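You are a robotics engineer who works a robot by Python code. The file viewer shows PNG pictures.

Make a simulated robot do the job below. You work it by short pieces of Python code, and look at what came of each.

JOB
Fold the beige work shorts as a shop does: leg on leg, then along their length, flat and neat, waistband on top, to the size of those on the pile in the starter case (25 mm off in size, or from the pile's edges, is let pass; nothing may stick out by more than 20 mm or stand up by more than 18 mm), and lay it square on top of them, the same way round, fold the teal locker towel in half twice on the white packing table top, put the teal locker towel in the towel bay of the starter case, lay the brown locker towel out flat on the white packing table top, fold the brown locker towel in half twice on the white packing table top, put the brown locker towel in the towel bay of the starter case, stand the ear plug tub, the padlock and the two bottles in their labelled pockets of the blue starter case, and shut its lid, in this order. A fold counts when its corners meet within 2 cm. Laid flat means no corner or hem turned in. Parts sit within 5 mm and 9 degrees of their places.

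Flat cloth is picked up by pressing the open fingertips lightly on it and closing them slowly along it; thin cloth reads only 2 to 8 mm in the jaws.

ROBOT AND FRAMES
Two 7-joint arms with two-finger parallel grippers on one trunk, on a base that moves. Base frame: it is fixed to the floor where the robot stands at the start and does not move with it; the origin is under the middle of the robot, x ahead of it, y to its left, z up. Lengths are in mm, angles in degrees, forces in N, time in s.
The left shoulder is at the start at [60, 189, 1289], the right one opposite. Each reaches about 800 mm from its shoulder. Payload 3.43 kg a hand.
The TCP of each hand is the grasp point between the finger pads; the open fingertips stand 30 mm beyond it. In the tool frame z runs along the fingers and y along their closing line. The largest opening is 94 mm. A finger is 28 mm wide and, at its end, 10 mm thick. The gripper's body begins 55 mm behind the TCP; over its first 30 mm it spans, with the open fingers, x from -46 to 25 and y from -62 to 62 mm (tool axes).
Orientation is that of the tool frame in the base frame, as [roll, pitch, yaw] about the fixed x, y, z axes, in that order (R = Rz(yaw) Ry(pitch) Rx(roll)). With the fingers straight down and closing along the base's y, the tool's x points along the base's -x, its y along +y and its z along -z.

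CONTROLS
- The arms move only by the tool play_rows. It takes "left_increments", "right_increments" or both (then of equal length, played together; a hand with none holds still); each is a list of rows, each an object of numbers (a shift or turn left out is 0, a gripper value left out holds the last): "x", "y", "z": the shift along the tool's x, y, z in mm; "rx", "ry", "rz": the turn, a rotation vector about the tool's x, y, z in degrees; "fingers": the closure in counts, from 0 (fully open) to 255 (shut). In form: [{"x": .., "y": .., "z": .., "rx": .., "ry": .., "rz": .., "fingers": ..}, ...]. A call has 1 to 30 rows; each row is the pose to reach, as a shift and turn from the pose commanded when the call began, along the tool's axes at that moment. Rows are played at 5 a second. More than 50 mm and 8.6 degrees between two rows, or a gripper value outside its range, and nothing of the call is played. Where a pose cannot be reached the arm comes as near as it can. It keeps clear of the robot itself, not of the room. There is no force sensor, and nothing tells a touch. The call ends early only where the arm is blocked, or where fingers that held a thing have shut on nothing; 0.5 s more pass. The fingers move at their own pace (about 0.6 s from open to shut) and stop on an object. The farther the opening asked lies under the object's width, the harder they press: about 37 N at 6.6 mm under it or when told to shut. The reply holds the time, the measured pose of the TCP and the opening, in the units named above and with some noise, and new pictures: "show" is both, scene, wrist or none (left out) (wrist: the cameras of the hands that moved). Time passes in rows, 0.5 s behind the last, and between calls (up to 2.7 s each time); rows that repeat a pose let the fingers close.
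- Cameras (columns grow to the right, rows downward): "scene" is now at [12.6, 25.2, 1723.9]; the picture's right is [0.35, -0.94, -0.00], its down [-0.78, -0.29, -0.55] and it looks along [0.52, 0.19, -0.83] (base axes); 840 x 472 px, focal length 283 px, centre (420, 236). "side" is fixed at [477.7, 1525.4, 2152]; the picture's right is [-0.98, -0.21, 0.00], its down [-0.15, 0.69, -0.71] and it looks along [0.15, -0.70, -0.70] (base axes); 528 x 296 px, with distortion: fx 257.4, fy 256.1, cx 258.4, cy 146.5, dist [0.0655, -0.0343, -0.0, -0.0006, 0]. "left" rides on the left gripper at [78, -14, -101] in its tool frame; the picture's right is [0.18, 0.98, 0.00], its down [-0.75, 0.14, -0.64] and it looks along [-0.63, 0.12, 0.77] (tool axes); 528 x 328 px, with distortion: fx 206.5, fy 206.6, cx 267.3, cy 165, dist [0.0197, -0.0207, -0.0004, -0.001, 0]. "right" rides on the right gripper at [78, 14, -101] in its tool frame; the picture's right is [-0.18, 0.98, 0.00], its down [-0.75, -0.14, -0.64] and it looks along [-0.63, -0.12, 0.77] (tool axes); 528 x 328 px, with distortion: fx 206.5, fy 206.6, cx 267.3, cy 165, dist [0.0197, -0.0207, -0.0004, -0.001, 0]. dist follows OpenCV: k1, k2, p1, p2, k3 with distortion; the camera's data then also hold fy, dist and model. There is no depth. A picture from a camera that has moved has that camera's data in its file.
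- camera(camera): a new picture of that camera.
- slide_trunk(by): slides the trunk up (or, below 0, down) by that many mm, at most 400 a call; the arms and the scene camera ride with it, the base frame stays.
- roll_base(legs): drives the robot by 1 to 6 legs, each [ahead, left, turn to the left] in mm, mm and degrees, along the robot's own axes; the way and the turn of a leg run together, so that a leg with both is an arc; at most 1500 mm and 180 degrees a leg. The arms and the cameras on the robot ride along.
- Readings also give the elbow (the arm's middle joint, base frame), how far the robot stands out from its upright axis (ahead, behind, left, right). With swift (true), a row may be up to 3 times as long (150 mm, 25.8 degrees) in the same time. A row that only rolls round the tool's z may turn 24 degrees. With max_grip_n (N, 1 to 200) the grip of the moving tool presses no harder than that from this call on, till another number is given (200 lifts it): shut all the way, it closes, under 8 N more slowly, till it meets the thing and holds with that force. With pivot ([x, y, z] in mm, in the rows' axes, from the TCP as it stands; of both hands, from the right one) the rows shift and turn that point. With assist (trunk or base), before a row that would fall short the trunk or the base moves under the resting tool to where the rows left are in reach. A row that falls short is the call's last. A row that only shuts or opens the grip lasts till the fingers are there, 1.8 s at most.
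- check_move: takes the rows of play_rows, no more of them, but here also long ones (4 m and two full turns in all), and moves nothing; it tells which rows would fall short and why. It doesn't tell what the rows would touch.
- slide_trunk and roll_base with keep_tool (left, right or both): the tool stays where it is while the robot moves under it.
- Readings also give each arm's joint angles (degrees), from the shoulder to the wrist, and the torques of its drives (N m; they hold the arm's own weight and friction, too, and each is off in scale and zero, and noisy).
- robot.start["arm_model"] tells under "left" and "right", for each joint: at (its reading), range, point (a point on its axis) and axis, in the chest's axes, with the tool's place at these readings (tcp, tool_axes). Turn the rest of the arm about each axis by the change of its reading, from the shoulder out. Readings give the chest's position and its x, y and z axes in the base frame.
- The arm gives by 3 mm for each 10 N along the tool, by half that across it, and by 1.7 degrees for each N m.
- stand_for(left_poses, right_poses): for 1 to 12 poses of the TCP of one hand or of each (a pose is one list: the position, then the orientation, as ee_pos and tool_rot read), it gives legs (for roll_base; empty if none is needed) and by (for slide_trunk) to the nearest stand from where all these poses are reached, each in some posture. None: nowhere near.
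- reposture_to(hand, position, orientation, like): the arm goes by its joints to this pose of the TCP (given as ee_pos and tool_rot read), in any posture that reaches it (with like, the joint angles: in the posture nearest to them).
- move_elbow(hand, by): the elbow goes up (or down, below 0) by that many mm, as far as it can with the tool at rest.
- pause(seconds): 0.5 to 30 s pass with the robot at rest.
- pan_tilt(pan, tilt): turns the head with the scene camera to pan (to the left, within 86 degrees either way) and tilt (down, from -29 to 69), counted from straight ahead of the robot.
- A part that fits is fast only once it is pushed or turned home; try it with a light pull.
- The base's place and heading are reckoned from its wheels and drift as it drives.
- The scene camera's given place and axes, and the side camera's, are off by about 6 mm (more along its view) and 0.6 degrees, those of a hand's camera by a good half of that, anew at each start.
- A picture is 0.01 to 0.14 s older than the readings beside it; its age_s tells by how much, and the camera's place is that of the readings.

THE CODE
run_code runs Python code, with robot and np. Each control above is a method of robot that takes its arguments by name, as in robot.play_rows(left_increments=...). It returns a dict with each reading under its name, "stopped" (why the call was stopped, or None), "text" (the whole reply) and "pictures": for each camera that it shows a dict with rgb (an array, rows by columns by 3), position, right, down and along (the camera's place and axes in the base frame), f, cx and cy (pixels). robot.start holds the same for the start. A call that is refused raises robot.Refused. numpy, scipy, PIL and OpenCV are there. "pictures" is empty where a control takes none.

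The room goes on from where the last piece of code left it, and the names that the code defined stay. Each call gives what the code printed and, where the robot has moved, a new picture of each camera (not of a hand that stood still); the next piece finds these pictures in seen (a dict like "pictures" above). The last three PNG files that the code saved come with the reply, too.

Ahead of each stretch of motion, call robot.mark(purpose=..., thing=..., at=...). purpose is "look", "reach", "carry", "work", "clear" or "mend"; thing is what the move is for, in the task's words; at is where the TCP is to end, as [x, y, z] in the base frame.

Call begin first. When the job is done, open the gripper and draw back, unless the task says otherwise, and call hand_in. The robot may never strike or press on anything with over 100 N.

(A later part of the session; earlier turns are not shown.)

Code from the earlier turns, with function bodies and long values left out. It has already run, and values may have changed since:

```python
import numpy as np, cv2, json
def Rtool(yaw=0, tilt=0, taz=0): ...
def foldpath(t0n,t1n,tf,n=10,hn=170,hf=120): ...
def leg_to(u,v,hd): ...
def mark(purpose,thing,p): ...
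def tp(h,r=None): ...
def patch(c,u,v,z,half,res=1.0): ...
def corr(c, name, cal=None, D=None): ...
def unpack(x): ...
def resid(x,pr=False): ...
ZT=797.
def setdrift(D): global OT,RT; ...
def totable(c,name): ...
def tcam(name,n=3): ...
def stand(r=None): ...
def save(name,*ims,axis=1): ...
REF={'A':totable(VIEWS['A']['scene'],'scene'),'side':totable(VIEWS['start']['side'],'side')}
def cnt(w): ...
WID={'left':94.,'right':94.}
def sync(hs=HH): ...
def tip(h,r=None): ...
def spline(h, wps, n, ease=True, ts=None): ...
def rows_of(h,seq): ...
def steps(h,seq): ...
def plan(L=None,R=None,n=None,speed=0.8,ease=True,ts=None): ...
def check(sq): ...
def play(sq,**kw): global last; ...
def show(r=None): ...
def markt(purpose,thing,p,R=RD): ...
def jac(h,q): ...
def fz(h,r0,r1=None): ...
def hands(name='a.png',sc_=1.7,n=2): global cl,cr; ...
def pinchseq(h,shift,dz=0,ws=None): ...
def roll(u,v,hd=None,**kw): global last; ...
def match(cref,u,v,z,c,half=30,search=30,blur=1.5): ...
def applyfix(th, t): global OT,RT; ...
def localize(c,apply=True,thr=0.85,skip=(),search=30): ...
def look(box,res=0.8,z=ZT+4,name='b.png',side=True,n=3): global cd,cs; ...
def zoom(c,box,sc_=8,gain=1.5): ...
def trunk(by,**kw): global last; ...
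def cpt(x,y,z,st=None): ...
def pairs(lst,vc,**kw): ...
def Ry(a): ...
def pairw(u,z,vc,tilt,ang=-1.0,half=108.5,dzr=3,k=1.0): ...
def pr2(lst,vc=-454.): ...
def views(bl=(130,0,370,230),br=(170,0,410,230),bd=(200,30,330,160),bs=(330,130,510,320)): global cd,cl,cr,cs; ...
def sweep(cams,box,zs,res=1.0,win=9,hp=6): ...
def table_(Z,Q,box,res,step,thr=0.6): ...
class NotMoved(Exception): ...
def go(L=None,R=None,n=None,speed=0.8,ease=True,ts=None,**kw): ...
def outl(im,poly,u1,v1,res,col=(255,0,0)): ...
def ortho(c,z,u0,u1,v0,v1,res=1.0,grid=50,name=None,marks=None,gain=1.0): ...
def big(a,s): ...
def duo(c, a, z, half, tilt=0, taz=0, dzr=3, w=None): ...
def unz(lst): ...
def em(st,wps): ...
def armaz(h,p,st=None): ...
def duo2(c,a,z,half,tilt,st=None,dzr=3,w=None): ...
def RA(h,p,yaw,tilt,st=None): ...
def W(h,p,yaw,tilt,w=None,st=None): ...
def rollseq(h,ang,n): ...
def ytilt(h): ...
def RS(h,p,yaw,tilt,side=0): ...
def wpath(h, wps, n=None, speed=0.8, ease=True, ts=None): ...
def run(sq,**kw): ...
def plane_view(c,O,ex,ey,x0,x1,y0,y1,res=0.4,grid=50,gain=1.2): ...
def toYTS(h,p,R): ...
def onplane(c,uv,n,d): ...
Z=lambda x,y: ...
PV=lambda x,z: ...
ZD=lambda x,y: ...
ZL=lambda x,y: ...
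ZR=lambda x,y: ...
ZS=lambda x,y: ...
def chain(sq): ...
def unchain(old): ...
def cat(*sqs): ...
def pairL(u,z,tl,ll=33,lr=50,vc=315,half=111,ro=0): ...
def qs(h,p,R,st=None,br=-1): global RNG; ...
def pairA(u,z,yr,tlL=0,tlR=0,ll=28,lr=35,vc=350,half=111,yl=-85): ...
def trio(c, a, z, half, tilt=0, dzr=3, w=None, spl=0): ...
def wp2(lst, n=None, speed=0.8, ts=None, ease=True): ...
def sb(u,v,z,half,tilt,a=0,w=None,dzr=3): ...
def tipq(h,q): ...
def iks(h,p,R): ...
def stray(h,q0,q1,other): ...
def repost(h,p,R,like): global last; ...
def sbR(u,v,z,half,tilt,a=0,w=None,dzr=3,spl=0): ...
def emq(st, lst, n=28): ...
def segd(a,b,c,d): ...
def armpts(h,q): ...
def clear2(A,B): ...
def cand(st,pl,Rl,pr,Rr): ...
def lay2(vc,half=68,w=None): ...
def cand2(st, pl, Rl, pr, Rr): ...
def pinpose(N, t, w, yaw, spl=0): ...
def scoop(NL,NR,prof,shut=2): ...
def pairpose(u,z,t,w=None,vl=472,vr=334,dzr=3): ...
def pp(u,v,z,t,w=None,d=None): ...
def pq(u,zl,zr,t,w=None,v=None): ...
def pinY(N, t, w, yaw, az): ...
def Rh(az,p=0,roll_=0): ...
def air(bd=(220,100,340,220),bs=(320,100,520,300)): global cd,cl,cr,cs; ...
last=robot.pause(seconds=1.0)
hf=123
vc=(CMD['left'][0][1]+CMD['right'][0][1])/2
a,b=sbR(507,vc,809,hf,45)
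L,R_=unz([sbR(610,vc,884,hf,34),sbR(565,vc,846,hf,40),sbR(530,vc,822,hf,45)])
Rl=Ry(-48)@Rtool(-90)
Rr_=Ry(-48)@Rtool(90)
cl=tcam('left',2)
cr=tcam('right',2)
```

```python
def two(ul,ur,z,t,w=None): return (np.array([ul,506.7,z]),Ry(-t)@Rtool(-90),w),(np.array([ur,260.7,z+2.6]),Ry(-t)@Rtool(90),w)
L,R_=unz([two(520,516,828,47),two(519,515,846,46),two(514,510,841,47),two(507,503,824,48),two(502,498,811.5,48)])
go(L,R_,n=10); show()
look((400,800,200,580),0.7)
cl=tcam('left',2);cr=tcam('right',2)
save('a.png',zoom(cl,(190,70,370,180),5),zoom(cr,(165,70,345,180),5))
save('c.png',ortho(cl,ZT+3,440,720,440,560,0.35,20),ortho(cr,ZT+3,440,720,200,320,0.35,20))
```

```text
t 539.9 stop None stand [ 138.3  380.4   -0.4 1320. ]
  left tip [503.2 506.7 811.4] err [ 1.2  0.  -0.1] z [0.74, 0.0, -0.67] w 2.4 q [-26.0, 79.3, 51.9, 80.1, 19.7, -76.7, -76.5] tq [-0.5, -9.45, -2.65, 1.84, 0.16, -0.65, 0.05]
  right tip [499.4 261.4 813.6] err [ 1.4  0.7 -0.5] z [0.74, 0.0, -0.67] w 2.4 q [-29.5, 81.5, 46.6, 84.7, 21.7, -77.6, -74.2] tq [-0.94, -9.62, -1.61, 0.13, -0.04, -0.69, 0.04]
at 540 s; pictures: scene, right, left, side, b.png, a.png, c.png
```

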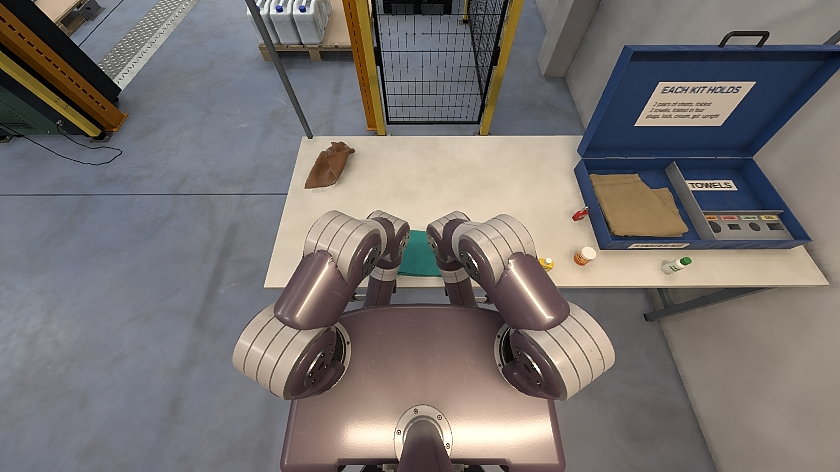

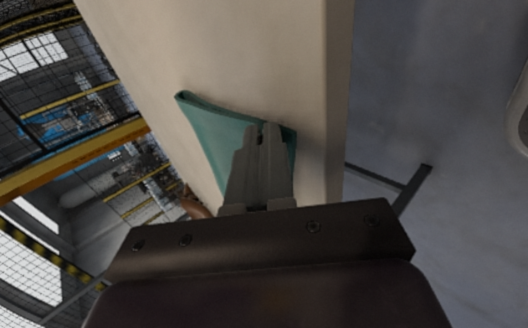

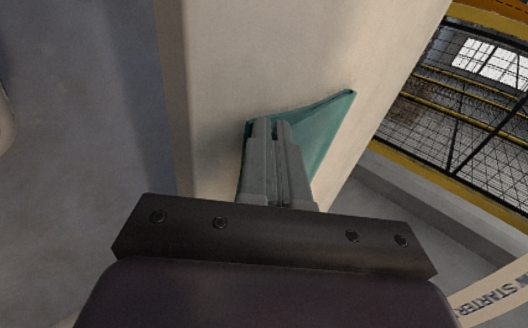

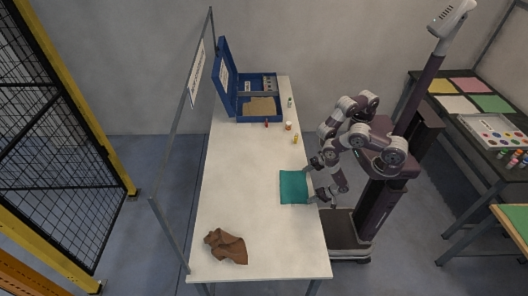

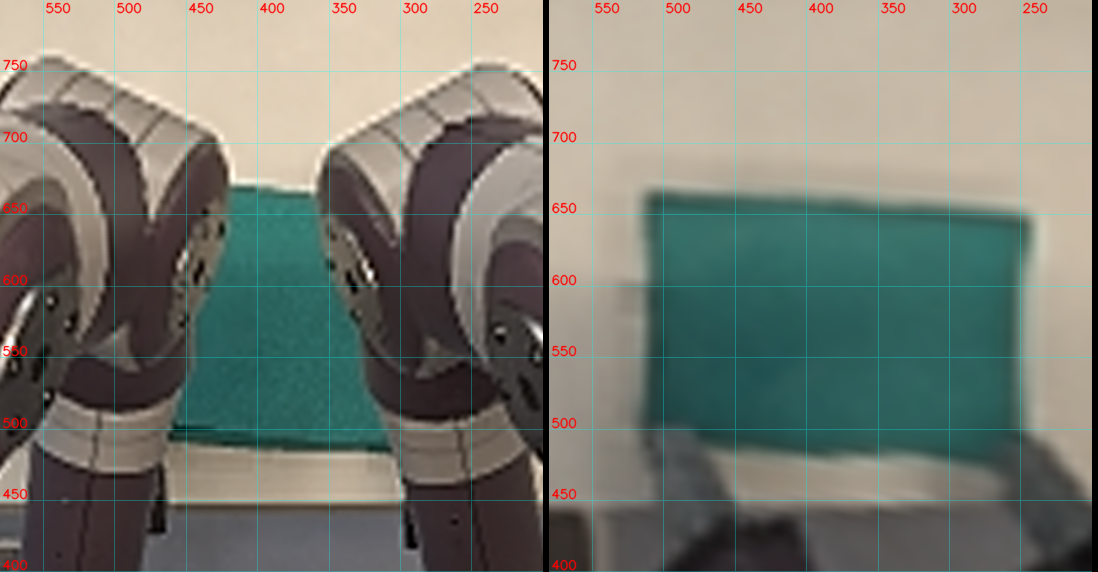

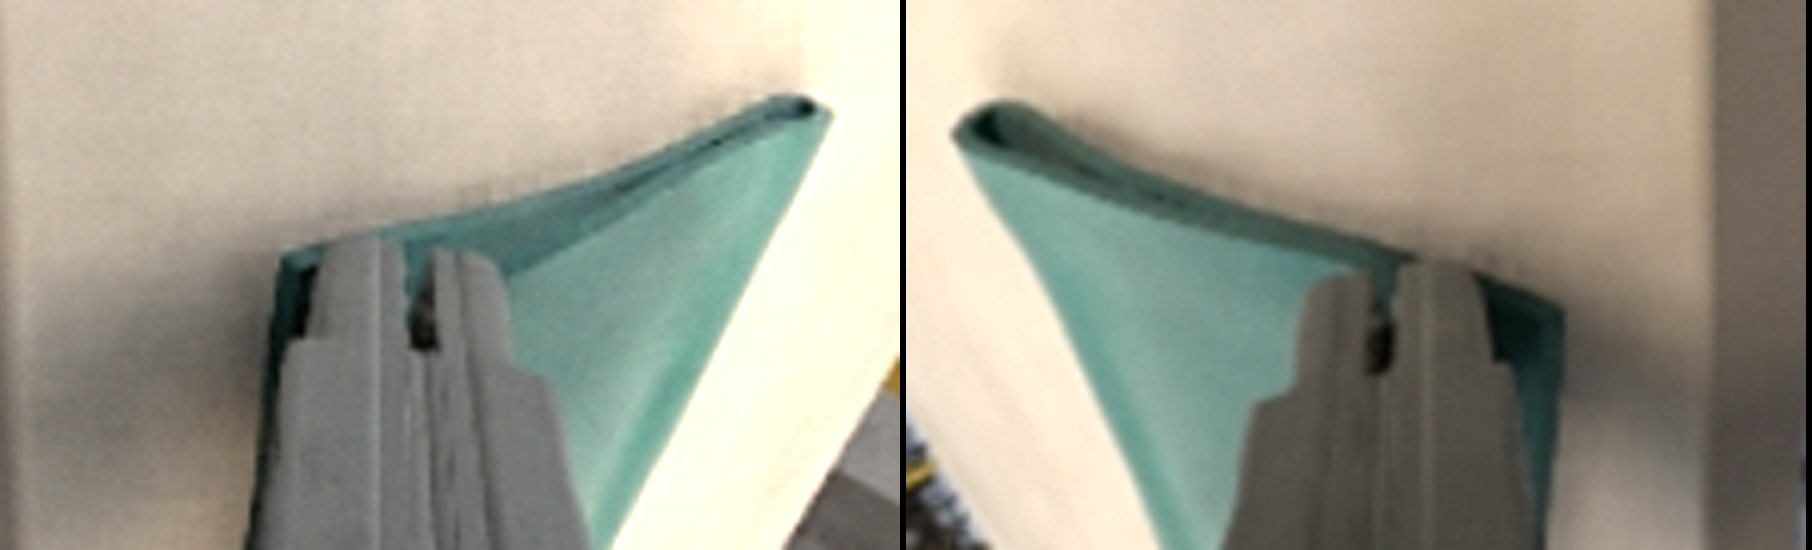

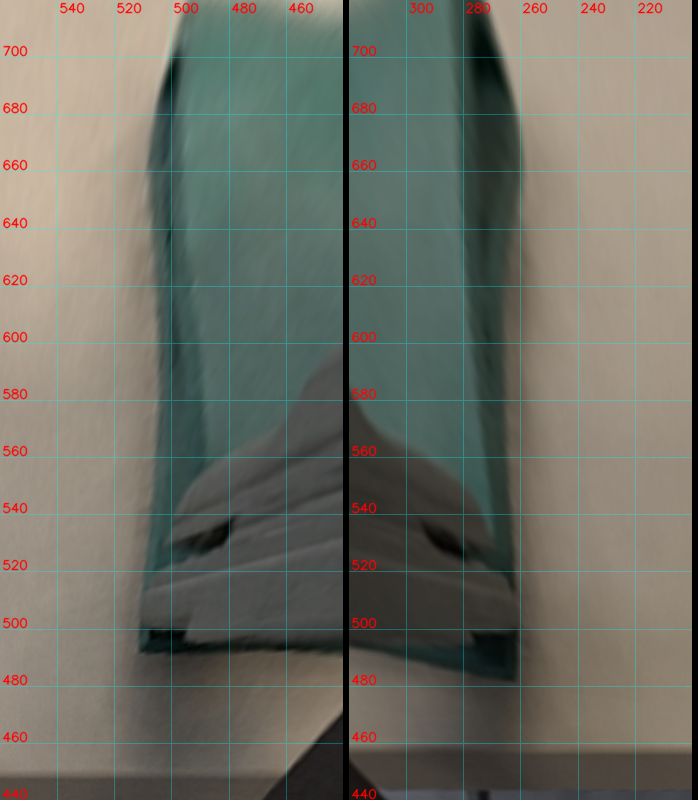

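```python
a,b=two(486,484,880,25,40); markt('clear','teal locker towel',(a[0]+b[0])/2,a[1])
lst=[two(502,498,813,48,8),two(502,498,815.5,48,14),two(500,496,816.5,48,15),two(493,489,818,48,16),two(485,481,822,48,18),two(478,475,833,45,24),two(478,476,850,39,32),two(482,480,868,32,40),two(486,484,880,26,44)]
L,R_=unz(lst)
run({'left':L,'right':R_}); show()
look((400,800,200,580),0.7)
cl=tcam('left',2);cr=tcam('right',2)
save('a.png',zoom(cl,(210,50,390,160),5),zoom(cr,(145,50,325,160),5))
save('c.png',ortho(cl,ZT+4,440,720,440,560,0.35,20),ortho(cr,ZT+4,440,720,200,320,0.35,20))
```

```text
STOPPED stopped in row 7 (right hand): the arm was blocked; the commanded pose is now the measured one
Traceback (most recent call last):
  File "code239", line 4, in <module>
    run({'left':L,'right':R_}); show()
    ~~~^^^^^^^^^^^^^^^^^^^^^^^
  File "code94", line 30, in run
    if not play(sq,**kw): raise NotMoved('stopped: '+str(last['stopped']))
                          ^^^^^^^^^^^^^^^^^^^^^^^^^^^^^^^^^^^^^^^^^^^^^^^^
NotMoved: stopped: stopped in row 7 (right hand): the arm was blocked; the commanded pose is now the measured one
at 542 s; pictures: scene, right, left, side
```

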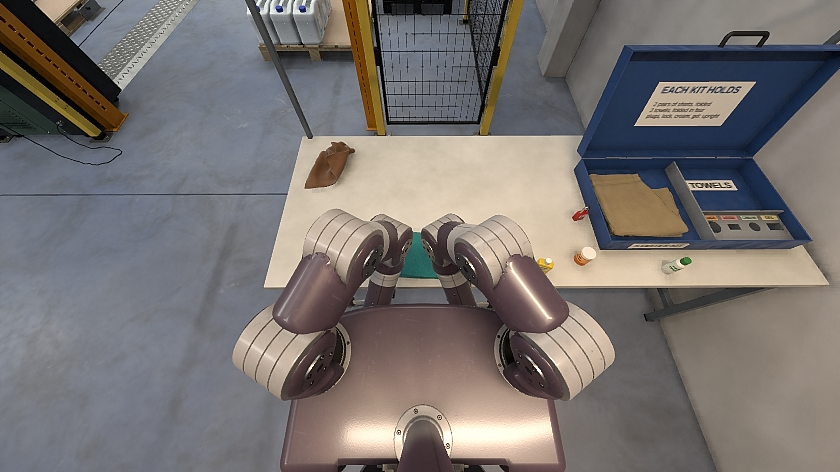

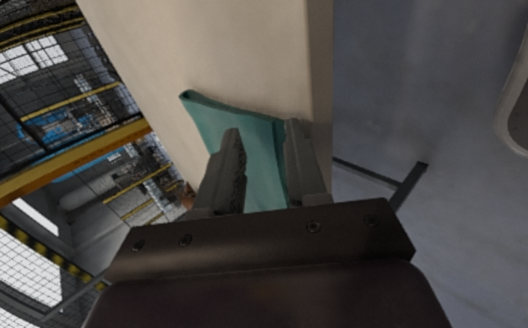

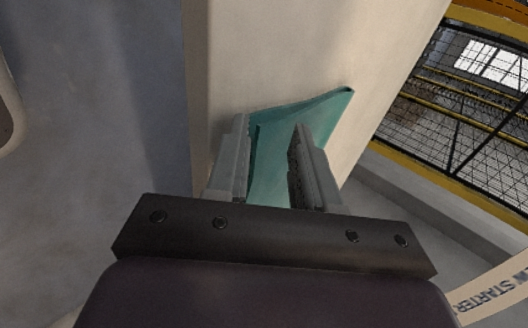

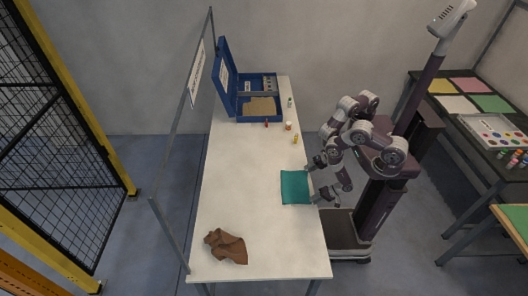

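```python
show(); print(WID)
print('clear',np.min(clear2(armpts('left',np.array(last['left_joint angles'])),armpts('right',np.array(last['right_joint angles'])))))
cl=tcam('left',3);cr=tcam('right',3)
save('a.png',zoom(cl,(210,70,390,220),5),zoom(cr,(155,70,335,220),5))
save('c.png',ortho(cl,ZT+4,440,720,440,560,0.35,20),ortho(cr,ZT+4,440,720,200,320,0.35,20))
```

```text
t 542.1 stop stopped in row 7 (right hand): the arm was blocked; the commanded pose is now the measured one stand [ 138.3  380.4   -0.4 1319.9]
  left tip [483.7 509.3 822. ] err [0. 0. 0.] z [0.73, 0.0, -0.68] w 31.6 q [-28.9, 74.0, 60.1, 78.7, 21.7, -77.0, -74.4] tq [-2.36, -8.53, -3.81, 2.22, 0.32, -0.82, 0.03]
  right tip [480.8 258.4 824.7] err [0. 0. 0.] z [0.74, -0.0, -0.68] w 32.3 q [-32.6, 79.6, 48.9, 87.7, 23.9, -79.7, -71.0] tq [-2.99, -10.91, -1.64, 1.14, 0.06, -0.9, -0.09]
{'left': 44, 'right': 44}
clear 121
at 542 s; pictures: a.png, c.png
```

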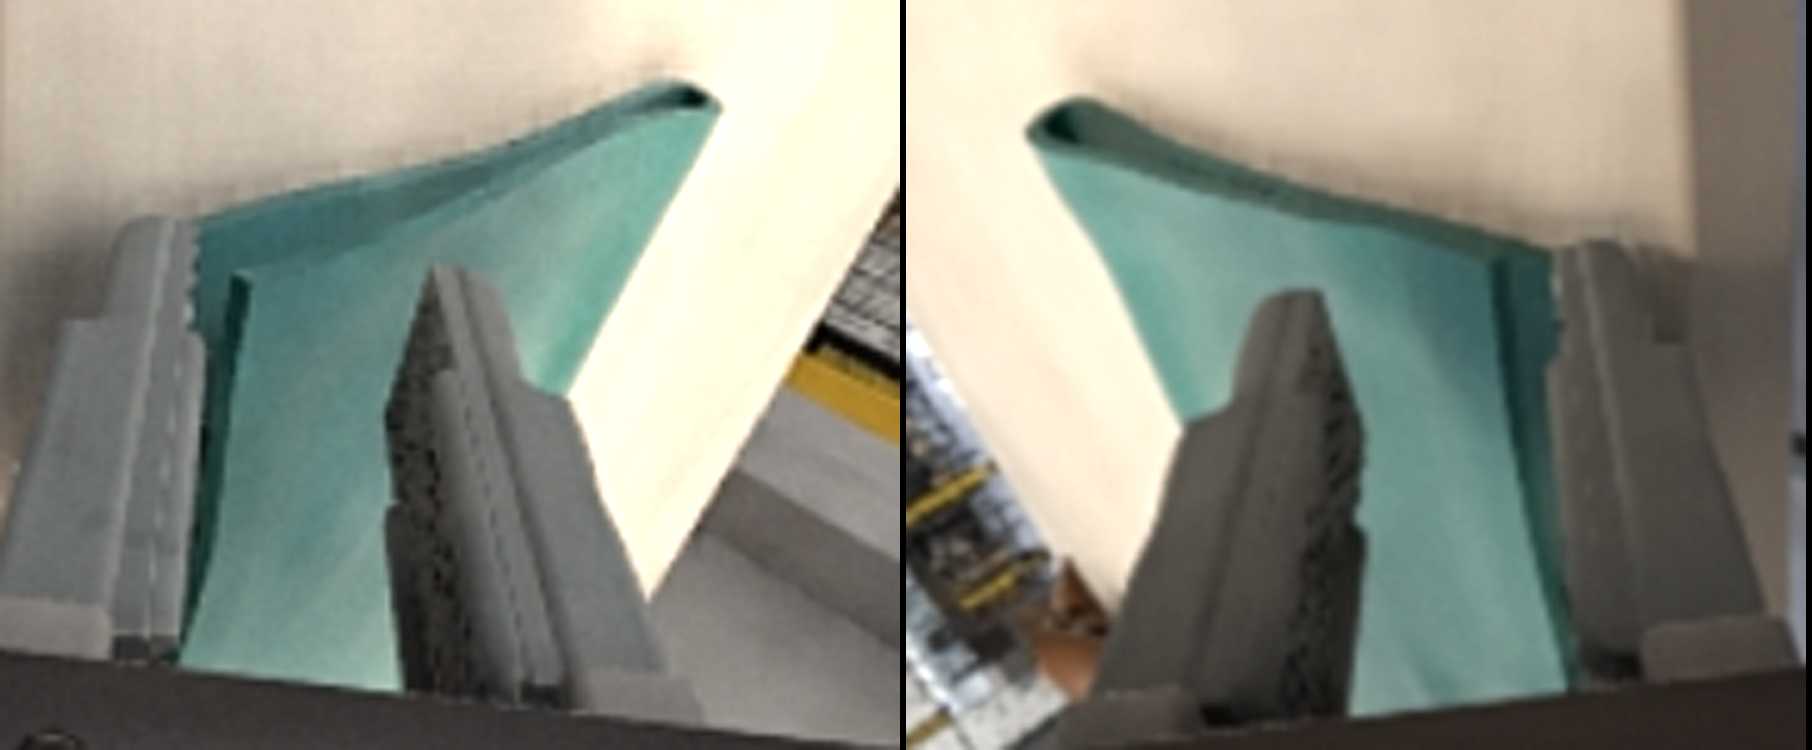

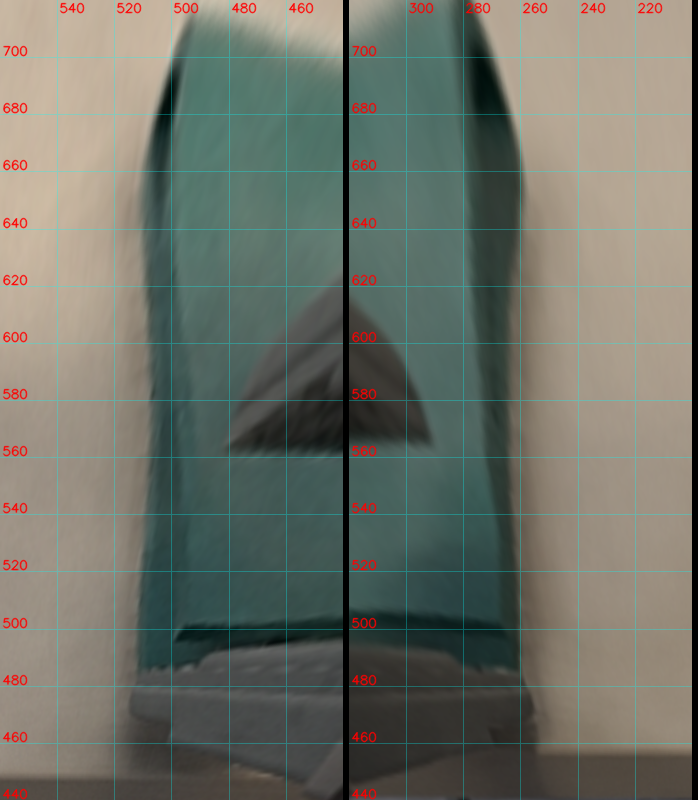

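```python
WID['left']=WID['right']=32
def two(ul,ur,z,t,w=None,vl=509,vr=258): return (np.array([ul,vl,z],float),Ry(-t)@Rtool(-90),w),(np.array([ur,vr,z+2.6],float),Ry(-t)@Rtool(90),w)
L,R_=unz([two(490,487,840,38,44),two(500,497,870,20,64),two(505,500,880,8,74)])
go(L,R_,speed=0.7); show()
look((400,800,200,580),0.7)
cl=tcam('left',3);cr=tcam('right',3)
save('a.png',zoom(cl,(210,50,390,160),5),zoom(cr,(145,50,325,160),5))
save('c.png',ortho(cl,ZT+4,440,720,440,560,0.35,20),ortho(cr,ZT+4,440,720,200,320,0.35,20))
```

```text
t 544.5 stop None stand [ 138.3  380.4   -0.4 1319.9]
  left tip [504.7 509.4 880.5] err [-0.3  0.4  0.5] z [0.14, 0.0, -0.99] w 75.1 q [-12.4, 49.6, 41.0, 97.3, 7.0, -15.7, -84.1] tq [-0.69, -10.87, -7.74, 0.42, 0.05, -0.23, 0.0]
  right tip [500.5 257.1 883.4] err [ 0.5 -0.9  0.8] z [0.14, -0.0, -0.99] w 74.5 q [-14.2, 54.8, 30.9, 104.9, 6.1, -18.5, -81.9] tq [-0.47, -11.72, -4.84, -0.88, -0.09, 0.02, -0.09]
at 545 s; pictures: scene, right, left, side, b.png, a.png, c.png
```

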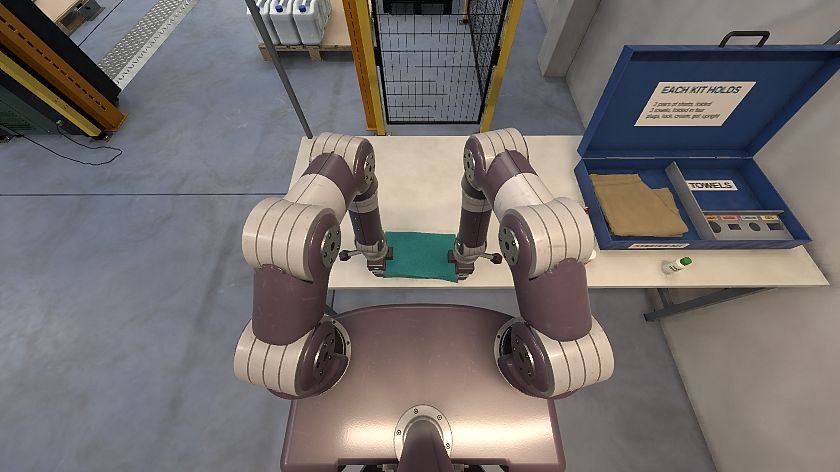

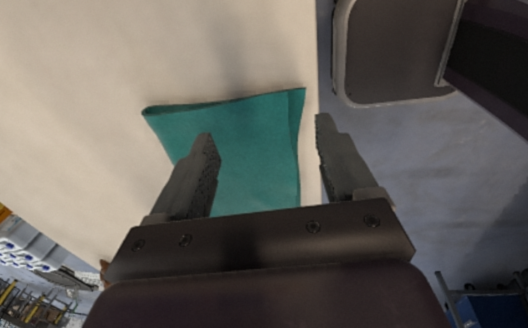

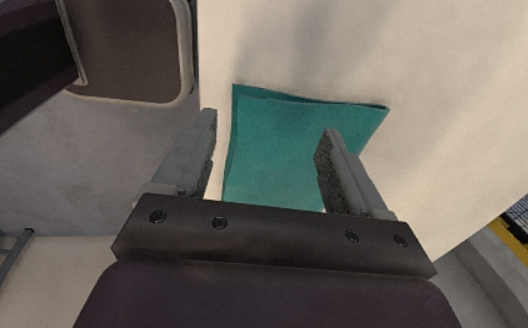

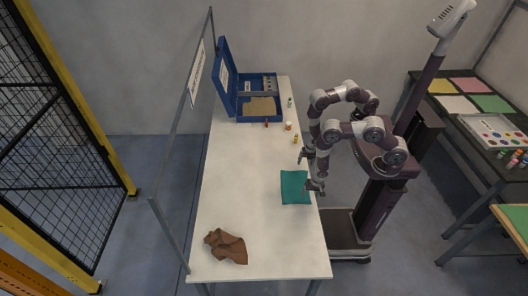

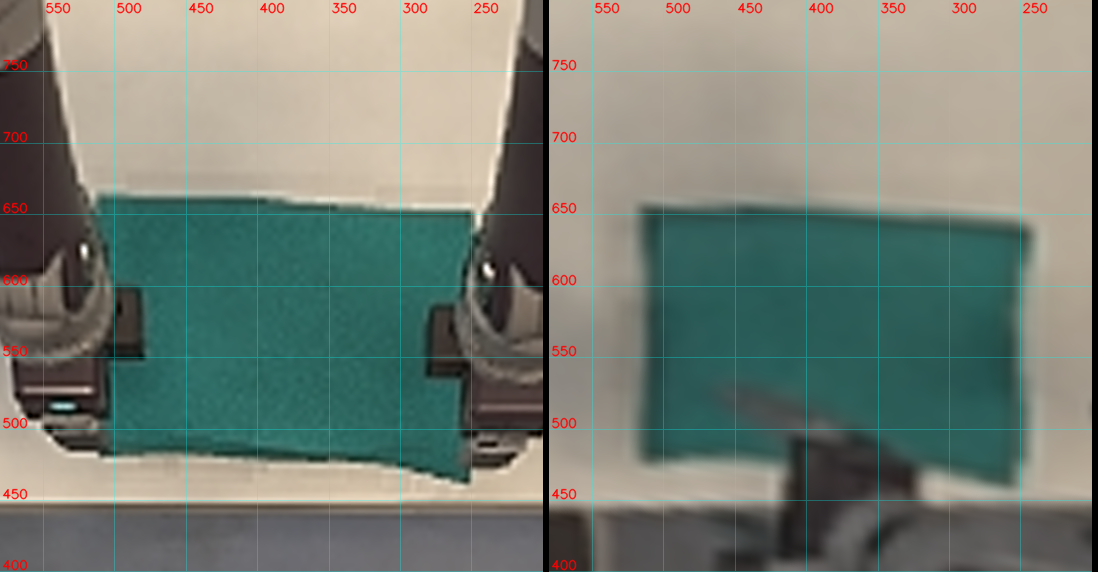

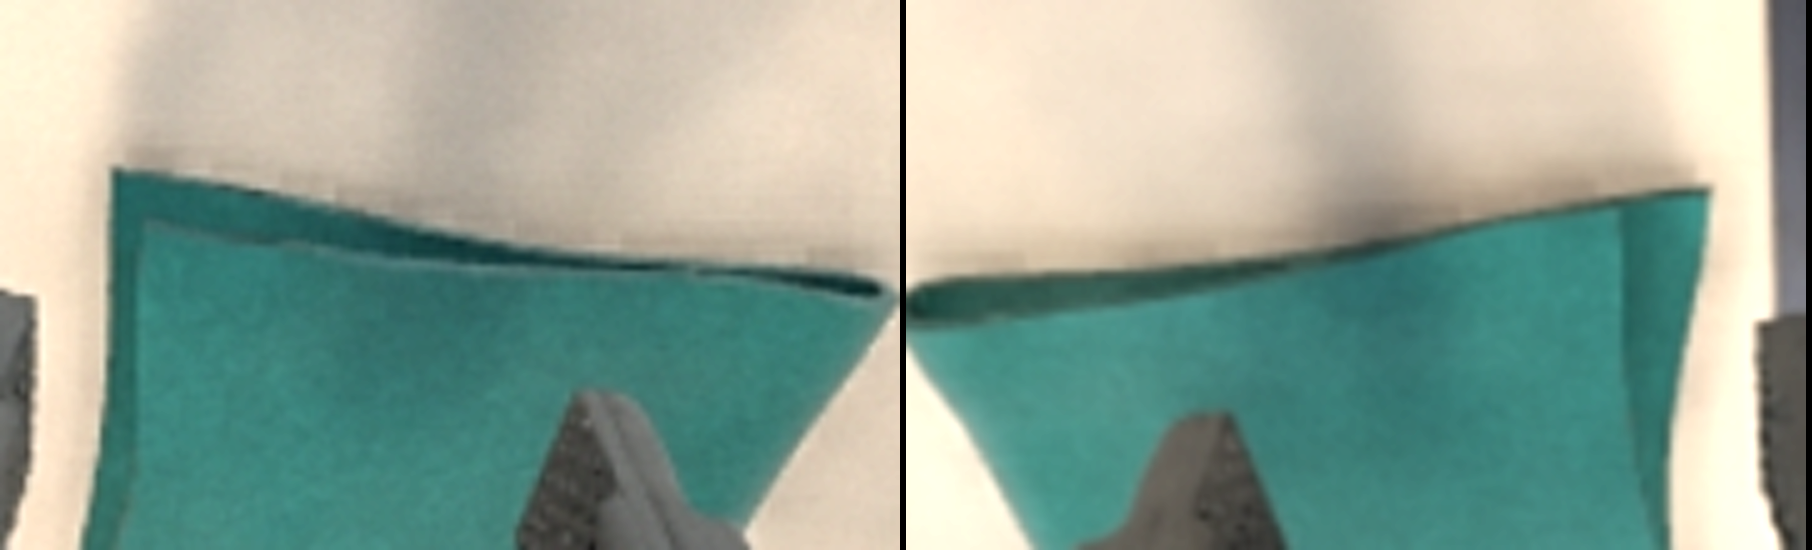

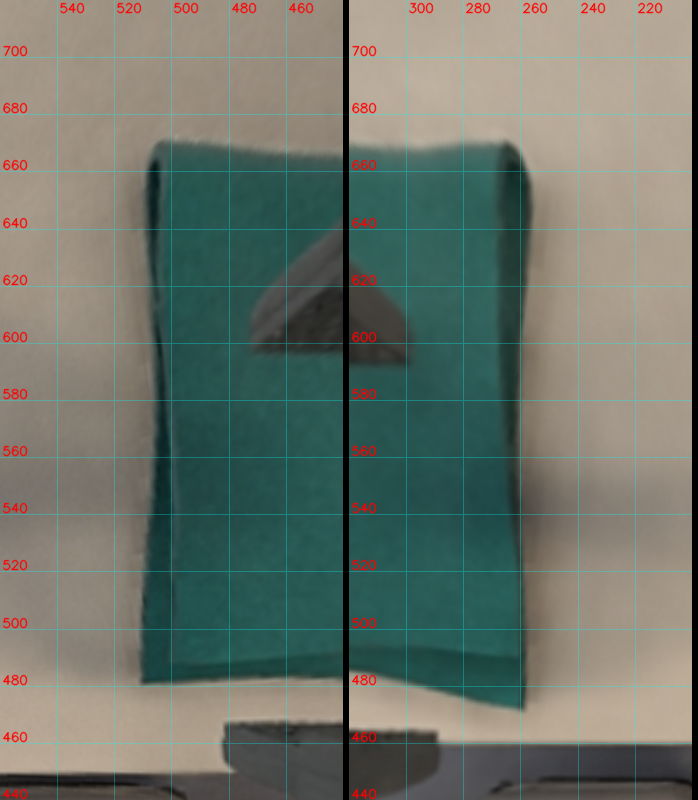

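```python
Rv=Rtool(90); w=74.5
def fr(u,v,z): return (np.array([u-w/2,v,z]),Rv,None)
markt('mend','teal locker towel',fr(494,274,805)[0],Rv)
r0=last
go(None,[fr(520,270,835),fr(512,274,812)],speed=0.6)
print(last['right_joint angles']); r0=last
cr=tcam('right',3); im0=ortho(cr,ZT+7,450,560,230,330,0.2,10)
seq=[fr(510,274,808.5)]+[fr(510-14*t,274,808.5-3.2*t) for t in np.linspace(0.2,1,5)]
run({'right':[(p,R,WID['right']) for p,R,_ in seq]}); show(); print(fz('right',r0))
cr=tcam('right',3); im1=ortho(cr,ZT+7,450,560,230,330,0.2,10)
save('c.png',im0,im1); save('a.png',zoom(cr,(175,70,345,200),6))
```

```text
[-17.2, 68.8, 29.4, 92.0, 0.8, -10.4, -73.7]
t 547.1 stop None stand [ 138.3  380.4   -0.4 1320. ]
  left tip [504.8 509.4 880.3] err [-0.2  0.4  0.3] z [0.14, 0.0, -0.99] w 75.1 q [-12.4, 49.6, 41.0, 97.3, 7.0, -15.8, -84.1] tq [-0.2, -11.53, -7.84, 0.13, 0.09, -0.09, 0.02]
  right tip [459.6 274.4 806.6] err [0.8 0.4 1.3] z [0.01, -0.0, -1.0] w 74.5 q [-18.2, 69.2, 31.2, 93.0, 1.0, -14.0, -72.9] tq [-0.43, -10.19, -2.8, 0.29, -0.12, 0.5, -0.07]
(np.float64(9.104466387266315), [0.19, 2.54, 1.32, 1.31, 0.07, 0.46, -0.11])
at 547 s; pictures: scene, right, side, c.png, a.png
```

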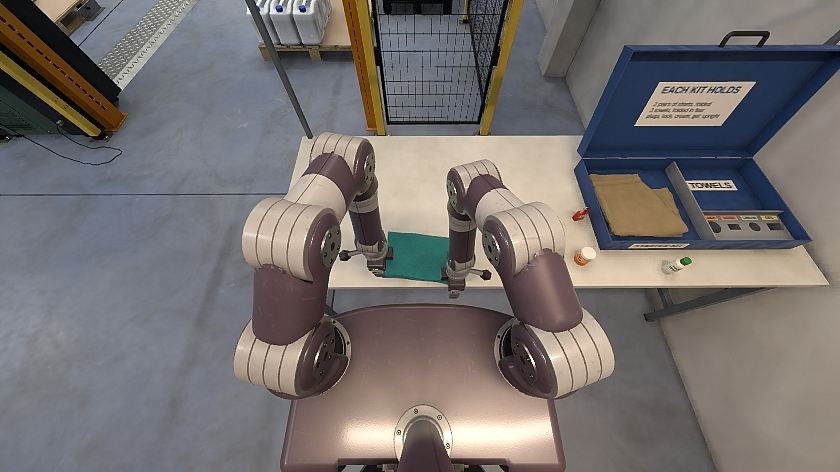

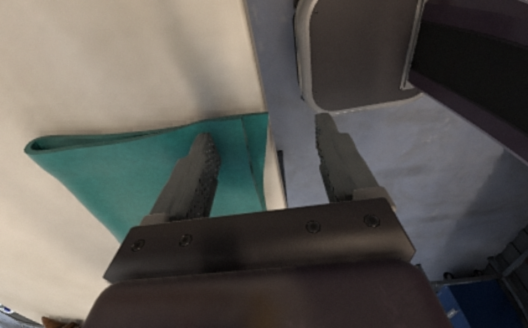

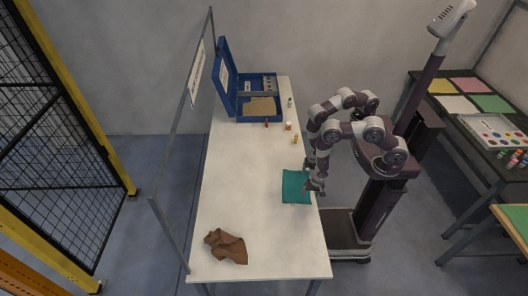

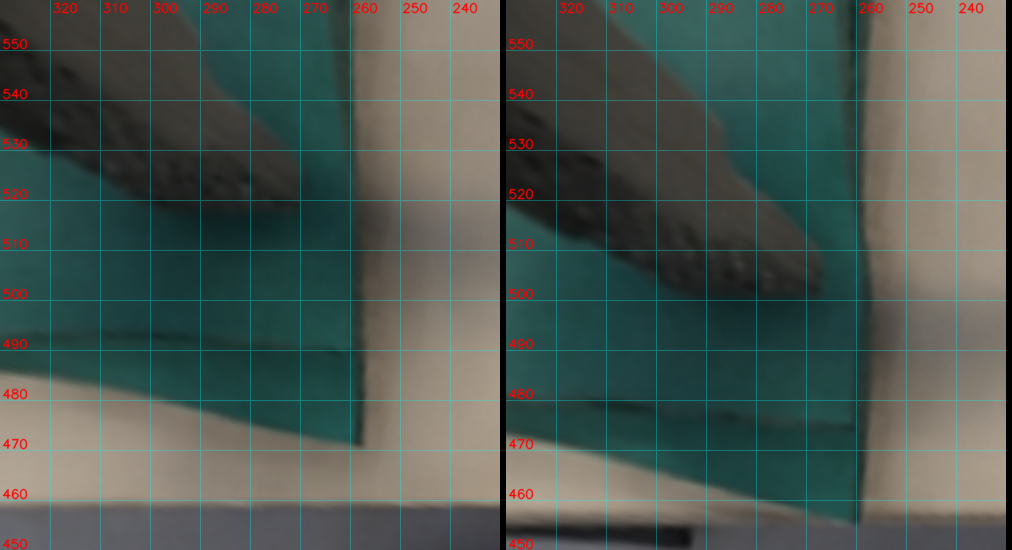

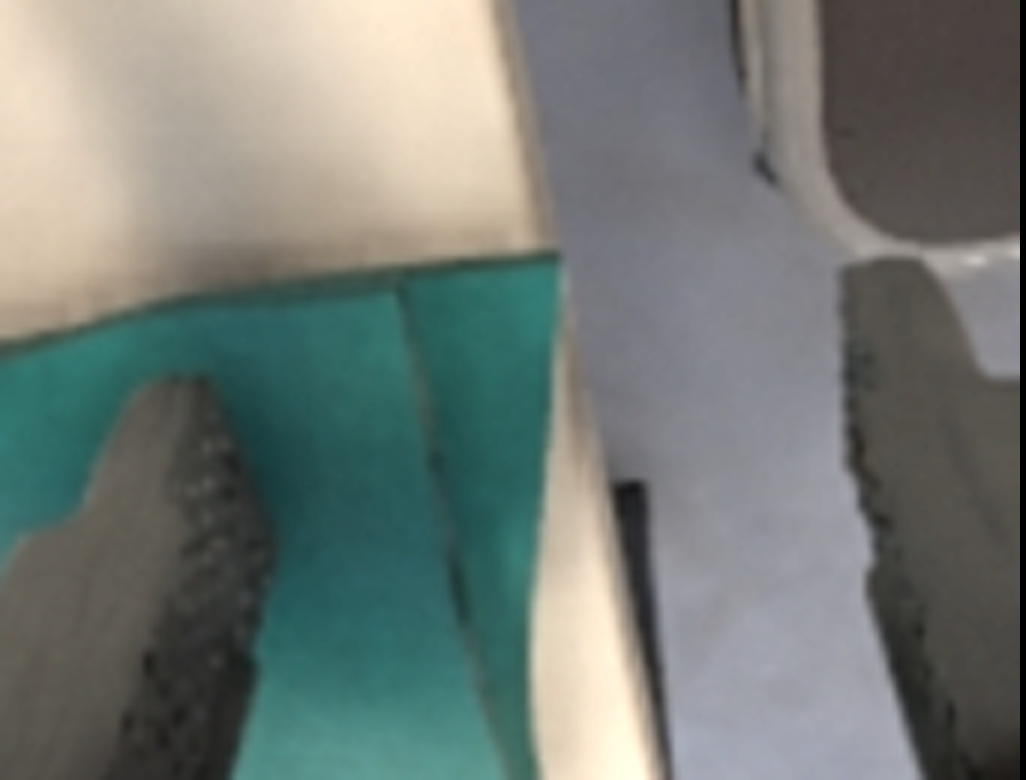

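```python
cl=tcam('left',3);cr=tcam('right',3)
save('c.png',ortho(cl,ZT+5,430,690,400,540,0.3,20),ortho(cr,ZT+7,430,690,230,370,0.3,20))
look((400,720,200,580),0.6)
print(list(REF))
for bu in (-20,-60,-100):
  for cz in (1320,1250):
    for u,z,t in [(435,803,72),(435,803,85),(470,870,65)]:
        a,b=sbR(u,vc,z,hf,t)
        print(bu,cz,u,z,t,cand((bu,382,0,cz),a[0],a[1],b[0],b[1]))
```

```text
['A', 'side', 'start', 'B', 'C', 'D', 'D2', 'E', 'F', 'Fr', 'Fs', 'P1', 'P1l', 'P1r', 'P2', 'P2l', 'P2r']
-20 1320 435 803 72 ([-20.0, 102.0, 37.0, 58.0, 19.0, -88.0, -84.0], [-21.0, 105.0, 28.0, 66.0, 20.0, -91.0, -83.0], np.int64(209))
-20 1320 435 803 85 ([-21.0, 117.0, 32.0, 43.0, 22.0, -96.0, -86.0], [-23.0, 117.0, 29.0, 47.0, 23.0, -97.0, -85.0], np.int64(229))
-20 1320 470 870 65 ([-16.0, 79.0, 43.0, 75.0, 15.0, -81.0, -85.0], [-17.0, 85.0, 30.0, 86.0, 16.0, -84.0, -84.0], np.int64(217))
-20 1250 435 803 72 ([-20.0, 88.0, 39.0, 79.0, 19.0, -95.0, -82.0], [-21.0, 90.0, 31.0, 85.0, 20.0, -97.0, -81.0], np.int64(186))
-20 1250 435 803 85 ([-21.0, 99.0, 36.0, 66.0, 22.0, -105.0, -82.0], [-23.0, 102.0, 28.0, 74.0, 24.0, -107.0, -81.0], np.int64(192))
-20 1250 470 870 65 ([-16.0, 67.0, 39.0, 94.0, 15.0, -84.0, -84.0], [-17.0, 70.0, 33.0, 99.0, 16.0, -86.0, -84.0], np.int64(209))
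-60 1320 435 803 72 ([-17.0, 102.0, 34.0, 54.0, 16.0, -82.0, -87.0], [-18.0, 102.0, 33.0, 57.0, 17.0, -83.0, -87.0], np.int64(236))
-60 1320 435 803 85 ([-18.0, 117.0, 31.0, 35.0, 17.0, -89.0, -89.0], [-18.0, 117.0, 28.0, 40.0, 18.0, -90.0, -88.0], np.int64(246))
-60 1320 470 870 65 ([-14.0, 79.0, 41.0, 69.0, 13.0, -74.0, -88.0], [-15.0, 85.0, 27.0, 80.0, 14.0, -77.0, -87.0], np.int64(238))
-60 1250 435 803 72 ([-17.0, 85.0, 41.0, 71.0, 16.0, -88.0, -85.0], [-18.0, 88.0, 33.0, 78.0, 17.0, -90.0, -84.0], np.int64(218))
-60 1250 435 803 85 ([-18.0, 96.0, 40.0, 57.0, 18.0, -98.0, -86.0], [-18.0, 99.0, 31.0, 66.0, 19.0, -100.0, -85.0], np.int64(224))
-60 1250 470 870 65 ([-14.0, 64.0, 43.0, 85.0, 13.0, -76.0, -87.0], [-15.0, 70.0, 30.0, 94.0, 14.0, -79.0, -86.0], np.int64(234))
-100 1320 435 803 72 ([-14.0, 102.0, 35.0, 45.0, 14.0, -74.0, -89.0], [-15.0, 102.0, 33.0, 49.0, 15.0, -75.0, -89.0], np.int64(246))
-100 1320 435 803 85 ([-15.0, 120.0, 26.0, 30.0, 15.0, -81.0, -91.0], [-16.0, 120.0, 22.0, 37.0, 16.0, -83.0, -90.0], np.int64(246))
-100 1320 470 870 65 ([-12.0, 79.0, 42.0, 60.0, 12.0, -66.0, -90.0], [-13.0, 85.0, 27.0, 73.0, 12.0, -69.0, -89.0], np.int64(246))
-100 1250 435 803 72 ([-14.0, 85.0, 39.0, 65.0, 14.0, -81.0, -88.0], [-15.0, 88.0, 31.0, 72.0, 14.0, -83.0, -87.0], np.int64(239))
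-100 1250 435 803 85 ([-15.0, 96.0, 39.0, 51.0, 15.0, -91.0, -88.0], [-16.0, 99.0, 29.0, 60.0, 16.0, -94.0, -88.0], np.int64(246))
-100 1250 470 870 65 ([-12.0, 64.0, 43.0, 76.0, 12.0, -68.0, -89.0], [-13.0, 70.0, 29.0, 87.0, 12.0, -71.0, -89.0], np.int64(246))
at 547 s; pictures: c.png, b.png
```

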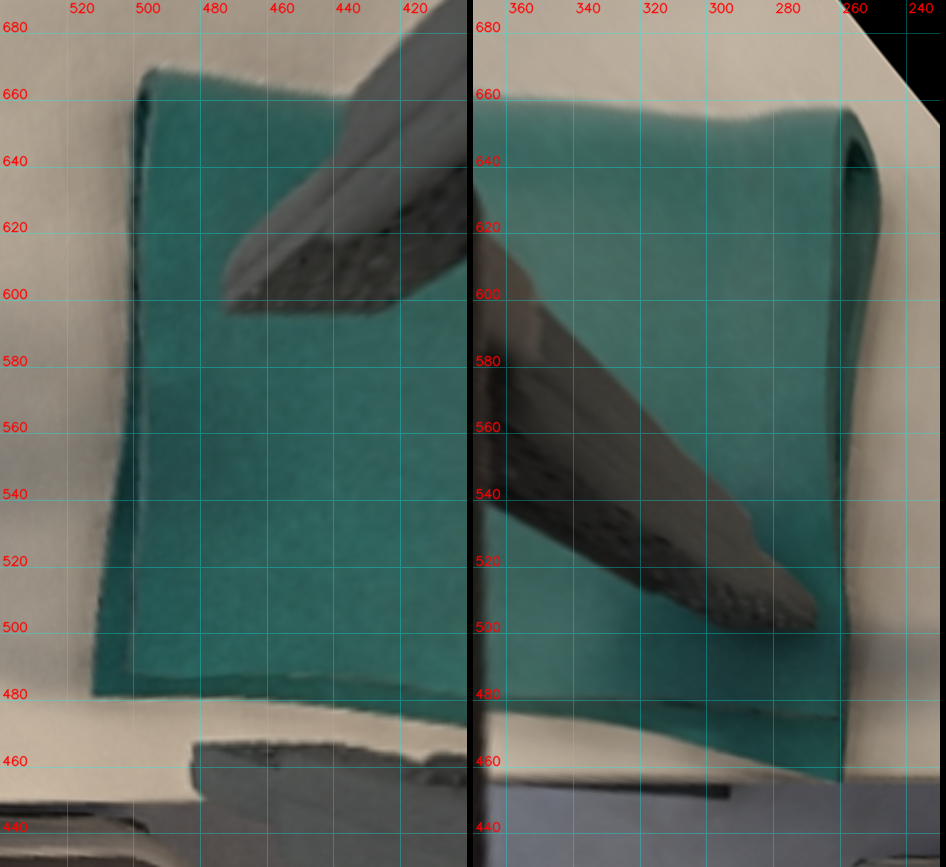

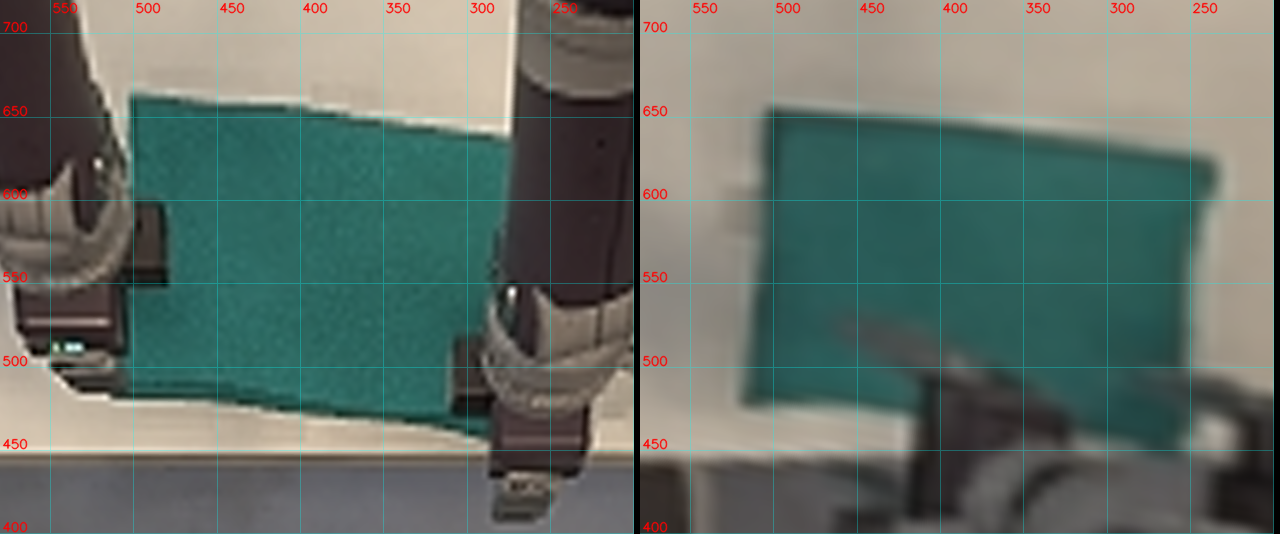

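```python
Rlv=Rtool(-90)
def fl(u,v,z): return (np.array([u-37.5,v,z]),Rlv,None)
markt('mend','teal locker towel',fl(467,485,803)[0],Rlv)
st=stand(); print(cand(st,fl(467,485,803)[0],Rlv,fr(465,274,805.5)[0],Rv))
go([fl(526,490,835),fl(521,485,812),fl(521,485,803.2)],None,speed=0.6)
go([fl(467,485,803.2)],[fr(464,274,805.8)],n=7); show()
cl=tcam('left',3);cr=tcam('right',3)
save('c.png',ortho(cl,ZT+5,400,560,420,540,0.2,20),ortho(cr,ZT+7,400,560,230,350,0.2,20))
save('a.png',zoom(cl,(190,70,360,200),5),zoom(cr,(175,70,345,200),5))
```

```text
([-19.0, 67.0, 38.0, 91.0, 0.0, -17.0, -70.0], [-20.0, 70.0, 32.0, 96.0, -0.0, -18.0, -70.0], np.int64(179))
t 550.1 stop None stand [ 138.3  380.4   -0.4 1319.9]
  left tip [430.4 484.3 804.7] err [ 0.9 -0.7  1.5] z [0.01, -0.0, -1.0] w 75.1 q [-20.2, 63.1, 45.0, 87.9, 0.4, -16.7, -69.8] tq [-0.54, -8.52, -4.34, 1.7, -0.18, 0.48, 0.07]
  right tip [426.5 274.  807.1] err [-0.2  0.   1.3] z [0.01, -0.0, -1.0] w 74.5 q [-20.6, 68.3, 34.6, 96.2, 0.7, -19.5, -70.3] tq [-0.59, -9.66, -2.84, 0.61, -0.23, 0.52, 0.07]
at 550 s; pictures: scene, right, left, side, c.png, a.png
```

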